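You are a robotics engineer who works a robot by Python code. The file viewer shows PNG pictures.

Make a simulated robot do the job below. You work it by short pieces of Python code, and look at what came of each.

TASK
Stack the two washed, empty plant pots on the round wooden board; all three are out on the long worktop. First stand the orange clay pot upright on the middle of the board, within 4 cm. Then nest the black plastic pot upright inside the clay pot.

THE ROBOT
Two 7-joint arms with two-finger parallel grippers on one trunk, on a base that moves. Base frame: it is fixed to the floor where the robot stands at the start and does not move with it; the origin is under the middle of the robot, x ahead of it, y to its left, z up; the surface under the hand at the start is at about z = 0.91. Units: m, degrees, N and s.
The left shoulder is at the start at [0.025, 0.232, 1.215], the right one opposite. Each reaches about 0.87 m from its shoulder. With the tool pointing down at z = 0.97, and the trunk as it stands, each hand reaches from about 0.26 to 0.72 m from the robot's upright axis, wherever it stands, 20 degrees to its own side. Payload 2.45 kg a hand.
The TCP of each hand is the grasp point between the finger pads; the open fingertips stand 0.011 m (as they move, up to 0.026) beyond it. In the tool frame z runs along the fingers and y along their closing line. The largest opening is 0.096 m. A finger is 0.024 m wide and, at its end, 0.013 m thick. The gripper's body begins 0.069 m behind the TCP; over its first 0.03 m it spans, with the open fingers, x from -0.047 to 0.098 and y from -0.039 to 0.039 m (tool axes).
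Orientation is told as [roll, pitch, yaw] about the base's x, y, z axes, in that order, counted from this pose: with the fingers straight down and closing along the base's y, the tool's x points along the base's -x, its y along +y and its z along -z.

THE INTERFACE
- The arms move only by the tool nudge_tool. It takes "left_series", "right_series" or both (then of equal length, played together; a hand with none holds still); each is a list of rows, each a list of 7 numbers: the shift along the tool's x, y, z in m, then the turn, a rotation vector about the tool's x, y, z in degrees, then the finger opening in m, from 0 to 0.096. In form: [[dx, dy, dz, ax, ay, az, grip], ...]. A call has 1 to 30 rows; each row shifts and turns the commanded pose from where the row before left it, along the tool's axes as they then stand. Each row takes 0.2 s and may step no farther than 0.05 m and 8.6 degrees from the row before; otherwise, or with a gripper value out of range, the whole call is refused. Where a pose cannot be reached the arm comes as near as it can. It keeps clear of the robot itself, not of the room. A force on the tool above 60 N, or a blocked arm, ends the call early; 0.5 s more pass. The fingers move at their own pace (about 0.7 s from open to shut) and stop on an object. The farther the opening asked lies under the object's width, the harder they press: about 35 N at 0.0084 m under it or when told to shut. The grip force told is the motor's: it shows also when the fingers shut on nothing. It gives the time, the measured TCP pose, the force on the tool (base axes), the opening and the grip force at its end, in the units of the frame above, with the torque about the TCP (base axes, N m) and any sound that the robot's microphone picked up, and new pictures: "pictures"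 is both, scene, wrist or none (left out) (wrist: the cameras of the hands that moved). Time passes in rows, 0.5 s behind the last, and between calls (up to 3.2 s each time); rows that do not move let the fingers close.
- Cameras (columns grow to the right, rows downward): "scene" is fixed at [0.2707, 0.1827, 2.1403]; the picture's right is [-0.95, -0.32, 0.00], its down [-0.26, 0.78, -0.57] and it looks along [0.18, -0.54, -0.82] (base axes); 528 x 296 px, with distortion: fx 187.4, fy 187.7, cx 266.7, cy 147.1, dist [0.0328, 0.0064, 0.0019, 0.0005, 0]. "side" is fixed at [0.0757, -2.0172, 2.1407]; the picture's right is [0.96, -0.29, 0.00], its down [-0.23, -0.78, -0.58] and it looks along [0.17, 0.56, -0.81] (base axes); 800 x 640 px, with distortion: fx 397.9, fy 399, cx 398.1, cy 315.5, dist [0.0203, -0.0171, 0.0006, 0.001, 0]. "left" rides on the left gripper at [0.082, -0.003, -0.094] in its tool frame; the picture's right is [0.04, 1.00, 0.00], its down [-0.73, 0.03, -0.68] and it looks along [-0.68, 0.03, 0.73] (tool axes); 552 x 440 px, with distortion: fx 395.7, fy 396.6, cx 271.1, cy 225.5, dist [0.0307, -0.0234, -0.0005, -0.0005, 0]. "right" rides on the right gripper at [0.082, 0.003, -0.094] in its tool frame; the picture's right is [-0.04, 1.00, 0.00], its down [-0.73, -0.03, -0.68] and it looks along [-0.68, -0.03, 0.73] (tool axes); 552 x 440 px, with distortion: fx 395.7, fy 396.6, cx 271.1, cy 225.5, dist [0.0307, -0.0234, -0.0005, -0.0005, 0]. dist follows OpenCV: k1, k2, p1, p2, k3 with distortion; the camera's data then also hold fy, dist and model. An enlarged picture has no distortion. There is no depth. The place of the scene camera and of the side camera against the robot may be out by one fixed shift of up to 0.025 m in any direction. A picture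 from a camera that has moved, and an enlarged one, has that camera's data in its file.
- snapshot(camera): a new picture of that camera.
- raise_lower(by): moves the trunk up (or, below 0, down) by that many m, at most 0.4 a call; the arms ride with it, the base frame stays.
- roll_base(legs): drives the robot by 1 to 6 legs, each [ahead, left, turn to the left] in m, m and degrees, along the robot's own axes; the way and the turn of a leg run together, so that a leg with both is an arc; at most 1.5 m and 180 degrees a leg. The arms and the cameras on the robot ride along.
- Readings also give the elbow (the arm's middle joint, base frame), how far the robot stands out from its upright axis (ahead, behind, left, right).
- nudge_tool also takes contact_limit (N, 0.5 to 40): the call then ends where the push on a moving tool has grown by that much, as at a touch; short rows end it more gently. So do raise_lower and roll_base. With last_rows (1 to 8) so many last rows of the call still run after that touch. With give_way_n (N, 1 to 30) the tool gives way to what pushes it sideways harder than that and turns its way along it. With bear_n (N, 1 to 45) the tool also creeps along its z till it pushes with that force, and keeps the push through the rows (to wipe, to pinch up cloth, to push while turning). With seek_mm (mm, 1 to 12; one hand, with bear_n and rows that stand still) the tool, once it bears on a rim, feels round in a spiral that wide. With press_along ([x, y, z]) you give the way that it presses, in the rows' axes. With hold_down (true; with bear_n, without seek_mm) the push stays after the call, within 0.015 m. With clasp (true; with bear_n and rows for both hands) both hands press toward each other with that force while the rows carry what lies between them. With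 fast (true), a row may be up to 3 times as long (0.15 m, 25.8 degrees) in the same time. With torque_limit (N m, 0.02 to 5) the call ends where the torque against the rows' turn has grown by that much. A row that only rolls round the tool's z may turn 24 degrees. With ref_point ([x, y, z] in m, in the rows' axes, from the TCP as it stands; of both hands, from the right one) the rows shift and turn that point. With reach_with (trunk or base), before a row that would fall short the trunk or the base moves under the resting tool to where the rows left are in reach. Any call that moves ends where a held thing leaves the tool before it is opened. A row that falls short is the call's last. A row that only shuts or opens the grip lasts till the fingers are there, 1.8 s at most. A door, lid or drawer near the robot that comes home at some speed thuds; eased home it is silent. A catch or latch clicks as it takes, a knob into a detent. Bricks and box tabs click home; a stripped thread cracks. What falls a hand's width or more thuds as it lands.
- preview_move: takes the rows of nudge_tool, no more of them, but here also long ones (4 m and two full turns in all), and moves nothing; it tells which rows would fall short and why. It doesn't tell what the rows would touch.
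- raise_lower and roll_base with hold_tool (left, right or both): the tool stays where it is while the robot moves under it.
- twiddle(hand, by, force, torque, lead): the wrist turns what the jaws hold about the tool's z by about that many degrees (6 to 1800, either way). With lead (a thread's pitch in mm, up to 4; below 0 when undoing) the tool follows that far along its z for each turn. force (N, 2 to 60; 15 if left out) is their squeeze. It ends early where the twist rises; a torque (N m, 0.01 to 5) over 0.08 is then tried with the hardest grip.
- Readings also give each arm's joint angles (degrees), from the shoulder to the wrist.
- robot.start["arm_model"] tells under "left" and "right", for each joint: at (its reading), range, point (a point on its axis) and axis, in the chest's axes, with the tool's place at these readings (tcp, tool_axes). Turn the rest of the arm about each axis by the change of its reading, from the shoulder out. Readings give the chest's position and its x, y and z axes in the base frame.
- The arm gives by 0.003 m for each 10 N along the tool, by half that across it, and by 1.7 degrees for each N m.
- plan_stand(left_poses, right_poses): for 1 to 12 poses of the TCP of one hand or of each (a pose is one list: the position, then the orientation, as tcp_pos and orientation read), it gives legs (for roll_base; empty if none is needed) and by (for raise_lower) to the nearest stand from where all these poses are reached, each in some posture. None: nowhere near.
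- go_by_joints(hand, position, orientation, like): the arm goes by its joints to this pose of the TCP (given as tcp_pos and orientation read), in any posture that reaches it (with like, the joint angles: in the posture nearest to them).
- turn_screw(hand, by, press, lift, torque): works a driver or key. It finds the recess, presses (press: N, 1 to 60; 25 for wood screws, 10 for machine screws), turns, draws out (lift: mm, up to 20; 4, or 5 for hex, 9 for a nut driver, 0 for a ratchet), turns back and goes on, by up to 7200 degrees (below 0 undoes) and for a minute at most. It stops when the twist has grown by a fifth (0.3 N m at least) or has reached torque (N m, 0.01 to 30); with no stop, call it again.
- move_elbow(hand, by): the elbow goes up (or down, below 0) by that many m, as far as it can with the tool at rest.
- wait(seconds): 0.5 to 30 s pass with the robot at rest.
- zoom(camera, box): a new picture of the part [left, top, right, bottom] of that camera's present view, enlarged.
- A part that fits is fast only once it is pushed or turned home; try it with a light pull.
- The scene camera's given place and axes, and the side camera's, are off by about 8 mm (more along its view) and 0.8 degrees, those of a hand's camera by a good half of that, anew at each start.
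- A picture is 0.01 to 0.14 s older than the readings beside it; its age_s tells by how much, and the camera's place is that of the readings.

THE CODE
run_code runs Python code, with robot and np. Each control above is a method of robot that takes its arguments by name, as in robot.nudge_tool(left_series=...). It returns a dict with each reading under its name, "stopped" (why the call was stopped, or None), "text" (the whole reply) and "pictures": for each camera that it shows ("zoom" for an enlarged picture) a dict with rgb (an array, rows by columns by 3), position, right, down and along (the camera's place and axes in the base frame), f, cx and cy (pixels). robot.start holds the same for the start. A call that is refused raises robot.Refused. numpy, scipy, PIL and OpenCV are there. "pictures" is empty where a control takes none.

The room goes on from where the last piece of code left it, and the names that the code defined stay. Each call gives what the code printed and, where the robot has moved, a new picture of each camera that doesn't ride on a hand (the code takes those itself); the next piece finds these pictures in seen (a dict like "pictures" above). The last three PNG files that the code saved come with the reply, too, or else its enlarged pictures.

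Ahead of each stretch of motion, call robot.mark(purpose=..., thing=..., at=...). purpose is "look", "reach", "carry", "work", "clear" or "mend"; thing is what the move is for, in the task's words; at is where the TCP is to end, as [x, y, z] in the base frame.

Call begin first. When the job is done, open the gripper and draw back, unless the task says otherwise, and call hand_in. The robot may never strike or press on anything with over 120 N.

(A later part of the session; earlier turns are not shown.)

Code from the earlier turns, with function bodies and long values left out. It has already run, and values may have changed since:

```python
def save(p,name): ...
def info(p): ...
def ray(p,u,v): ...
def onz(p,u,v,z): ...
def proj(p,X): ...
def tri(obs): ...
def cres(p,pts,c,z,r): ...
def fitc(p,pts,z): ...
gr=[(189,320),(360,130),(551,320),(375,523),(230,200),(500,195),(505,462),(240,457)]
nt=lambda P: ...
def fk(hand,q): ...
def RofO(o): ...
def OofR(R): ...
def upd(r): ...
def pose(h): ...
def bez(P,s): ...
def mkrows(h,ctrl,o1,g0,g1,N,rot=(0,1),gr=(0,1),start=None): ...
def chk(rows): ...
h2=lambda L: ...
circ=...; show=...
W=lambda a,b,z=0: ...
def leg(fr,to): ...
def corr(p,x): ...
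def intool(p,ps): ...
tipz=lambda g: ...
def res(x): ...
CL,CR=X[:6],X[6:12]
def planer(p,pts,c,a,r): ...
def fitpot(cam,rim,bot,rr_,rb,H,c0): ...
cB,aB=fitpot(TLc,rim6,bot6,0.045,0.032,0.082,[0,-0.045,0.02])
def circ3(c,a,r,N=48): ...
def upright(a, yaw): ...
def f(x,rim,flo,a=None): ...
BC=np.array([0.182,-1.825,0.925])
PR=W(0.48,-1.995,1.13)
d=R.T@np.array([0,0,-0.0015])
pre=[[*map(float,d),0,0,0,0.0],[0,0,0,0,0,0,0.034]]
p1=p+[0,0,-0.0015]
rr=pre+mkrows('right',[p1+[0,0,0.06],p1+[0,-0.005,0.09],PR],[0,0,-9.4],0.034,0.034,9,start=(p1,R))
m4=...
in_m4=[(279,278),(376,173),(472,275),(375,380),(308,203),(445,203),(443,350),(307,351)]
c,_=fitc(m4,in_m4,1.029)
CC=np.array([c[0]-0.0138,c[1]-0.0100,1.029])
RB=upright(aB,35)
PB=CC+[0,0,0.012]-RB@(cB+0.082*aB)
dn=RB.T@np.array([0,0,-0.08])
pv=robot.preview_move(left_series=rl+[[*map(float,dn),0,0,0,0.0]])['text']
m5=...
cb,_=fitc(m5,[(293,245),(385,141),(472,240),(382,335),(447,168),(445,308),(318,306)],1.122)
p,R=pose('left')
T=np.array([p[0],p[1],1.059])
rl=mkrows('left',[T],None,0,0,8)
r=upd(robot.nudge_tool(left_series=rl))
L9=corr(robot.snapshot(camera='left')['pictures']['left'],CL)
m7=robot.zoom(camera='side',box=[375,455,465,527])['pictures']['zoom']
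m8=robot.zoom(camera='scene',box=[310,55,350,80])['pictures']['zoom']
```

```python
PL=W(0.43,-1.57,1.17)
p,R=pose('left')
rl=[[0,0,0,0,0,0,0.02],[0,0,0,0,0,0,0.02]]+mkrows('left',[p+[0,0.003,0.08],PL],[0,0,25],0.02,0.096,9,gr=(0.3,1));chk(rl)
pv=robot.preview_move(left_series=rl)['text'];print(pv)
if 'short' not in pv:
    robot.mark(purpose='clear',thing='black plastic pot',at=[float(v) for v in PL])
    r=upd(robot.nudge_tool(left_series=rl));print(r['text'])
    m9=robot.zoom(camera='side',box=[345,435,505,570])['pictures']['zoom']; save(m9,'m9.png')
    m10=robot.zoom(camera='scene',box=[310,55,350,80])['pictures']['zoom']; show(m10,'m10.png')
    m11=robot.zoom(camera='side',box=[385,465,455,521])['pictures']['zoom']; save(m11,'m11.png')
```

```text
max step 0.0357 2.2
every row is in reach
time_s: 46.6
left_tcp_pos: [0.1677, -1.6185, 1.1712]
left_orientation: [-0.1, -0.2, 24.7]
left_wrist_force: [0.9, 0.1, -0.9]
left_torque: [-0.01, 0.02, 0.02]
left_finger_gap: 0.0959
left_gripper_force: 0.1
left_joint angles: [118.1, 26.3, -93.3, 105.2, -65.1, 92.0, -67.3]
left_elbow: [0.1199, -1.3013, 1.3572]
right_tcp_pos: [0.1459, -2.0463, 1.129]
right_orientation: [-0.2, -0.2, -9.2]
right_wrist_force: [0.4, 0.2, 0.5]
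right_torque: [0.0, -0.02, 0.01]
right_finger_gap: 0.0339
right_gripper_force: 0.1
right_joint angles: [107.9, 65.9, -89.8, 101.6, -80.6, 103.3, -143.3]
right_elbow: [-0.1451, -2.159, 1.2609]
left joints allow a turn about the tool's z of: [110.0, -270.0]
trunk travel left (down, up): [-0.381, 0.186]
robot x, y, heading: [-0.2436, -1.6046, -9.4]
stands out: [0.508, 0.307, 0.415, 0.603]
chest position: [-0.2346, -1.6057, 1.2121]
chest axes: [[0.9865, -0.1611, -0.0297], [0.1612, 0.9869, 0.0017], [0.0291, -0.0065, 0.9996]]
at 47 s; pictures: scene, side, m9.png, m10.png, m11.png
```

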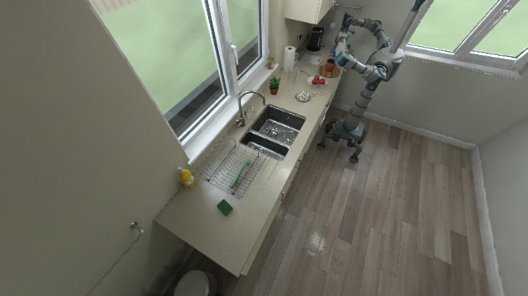

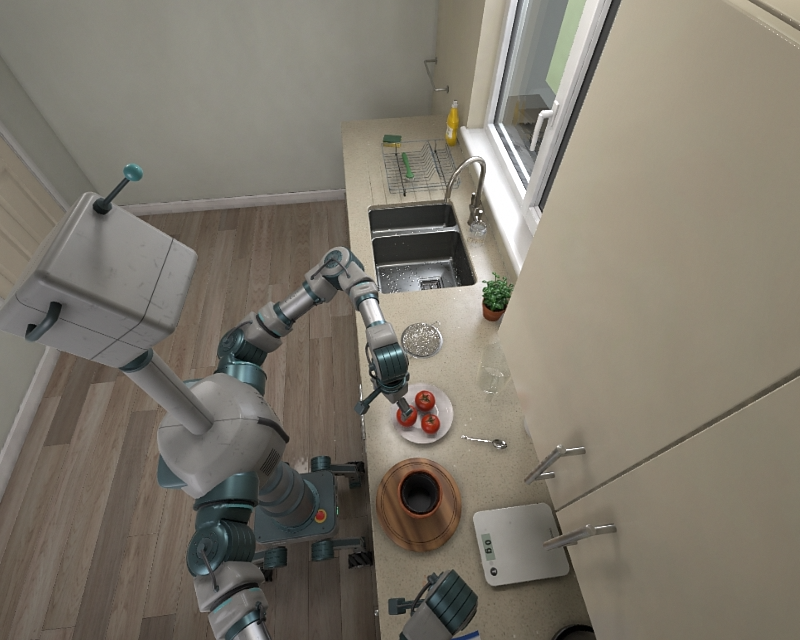

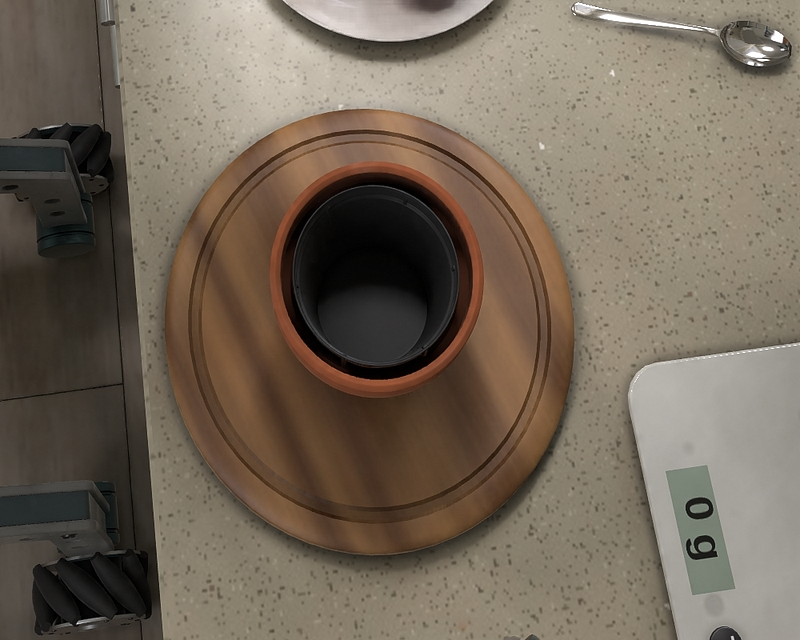

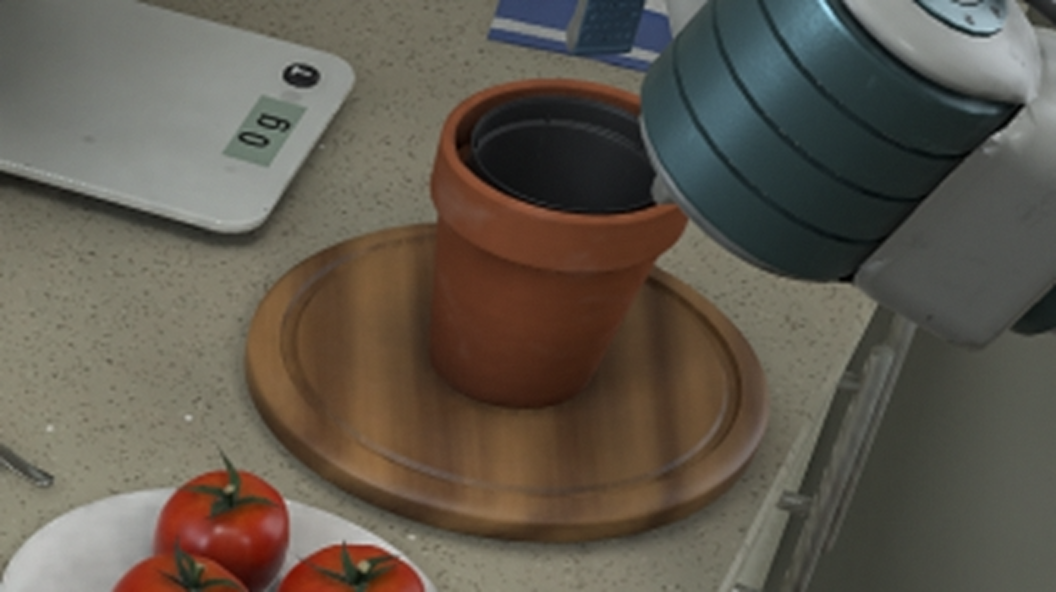

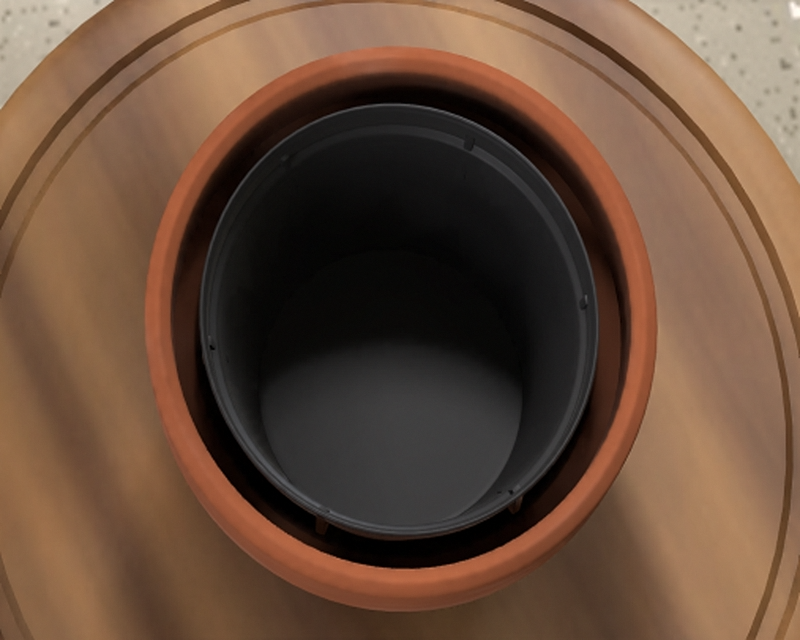

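Request:
hand_in()

```text
Handed in.
```

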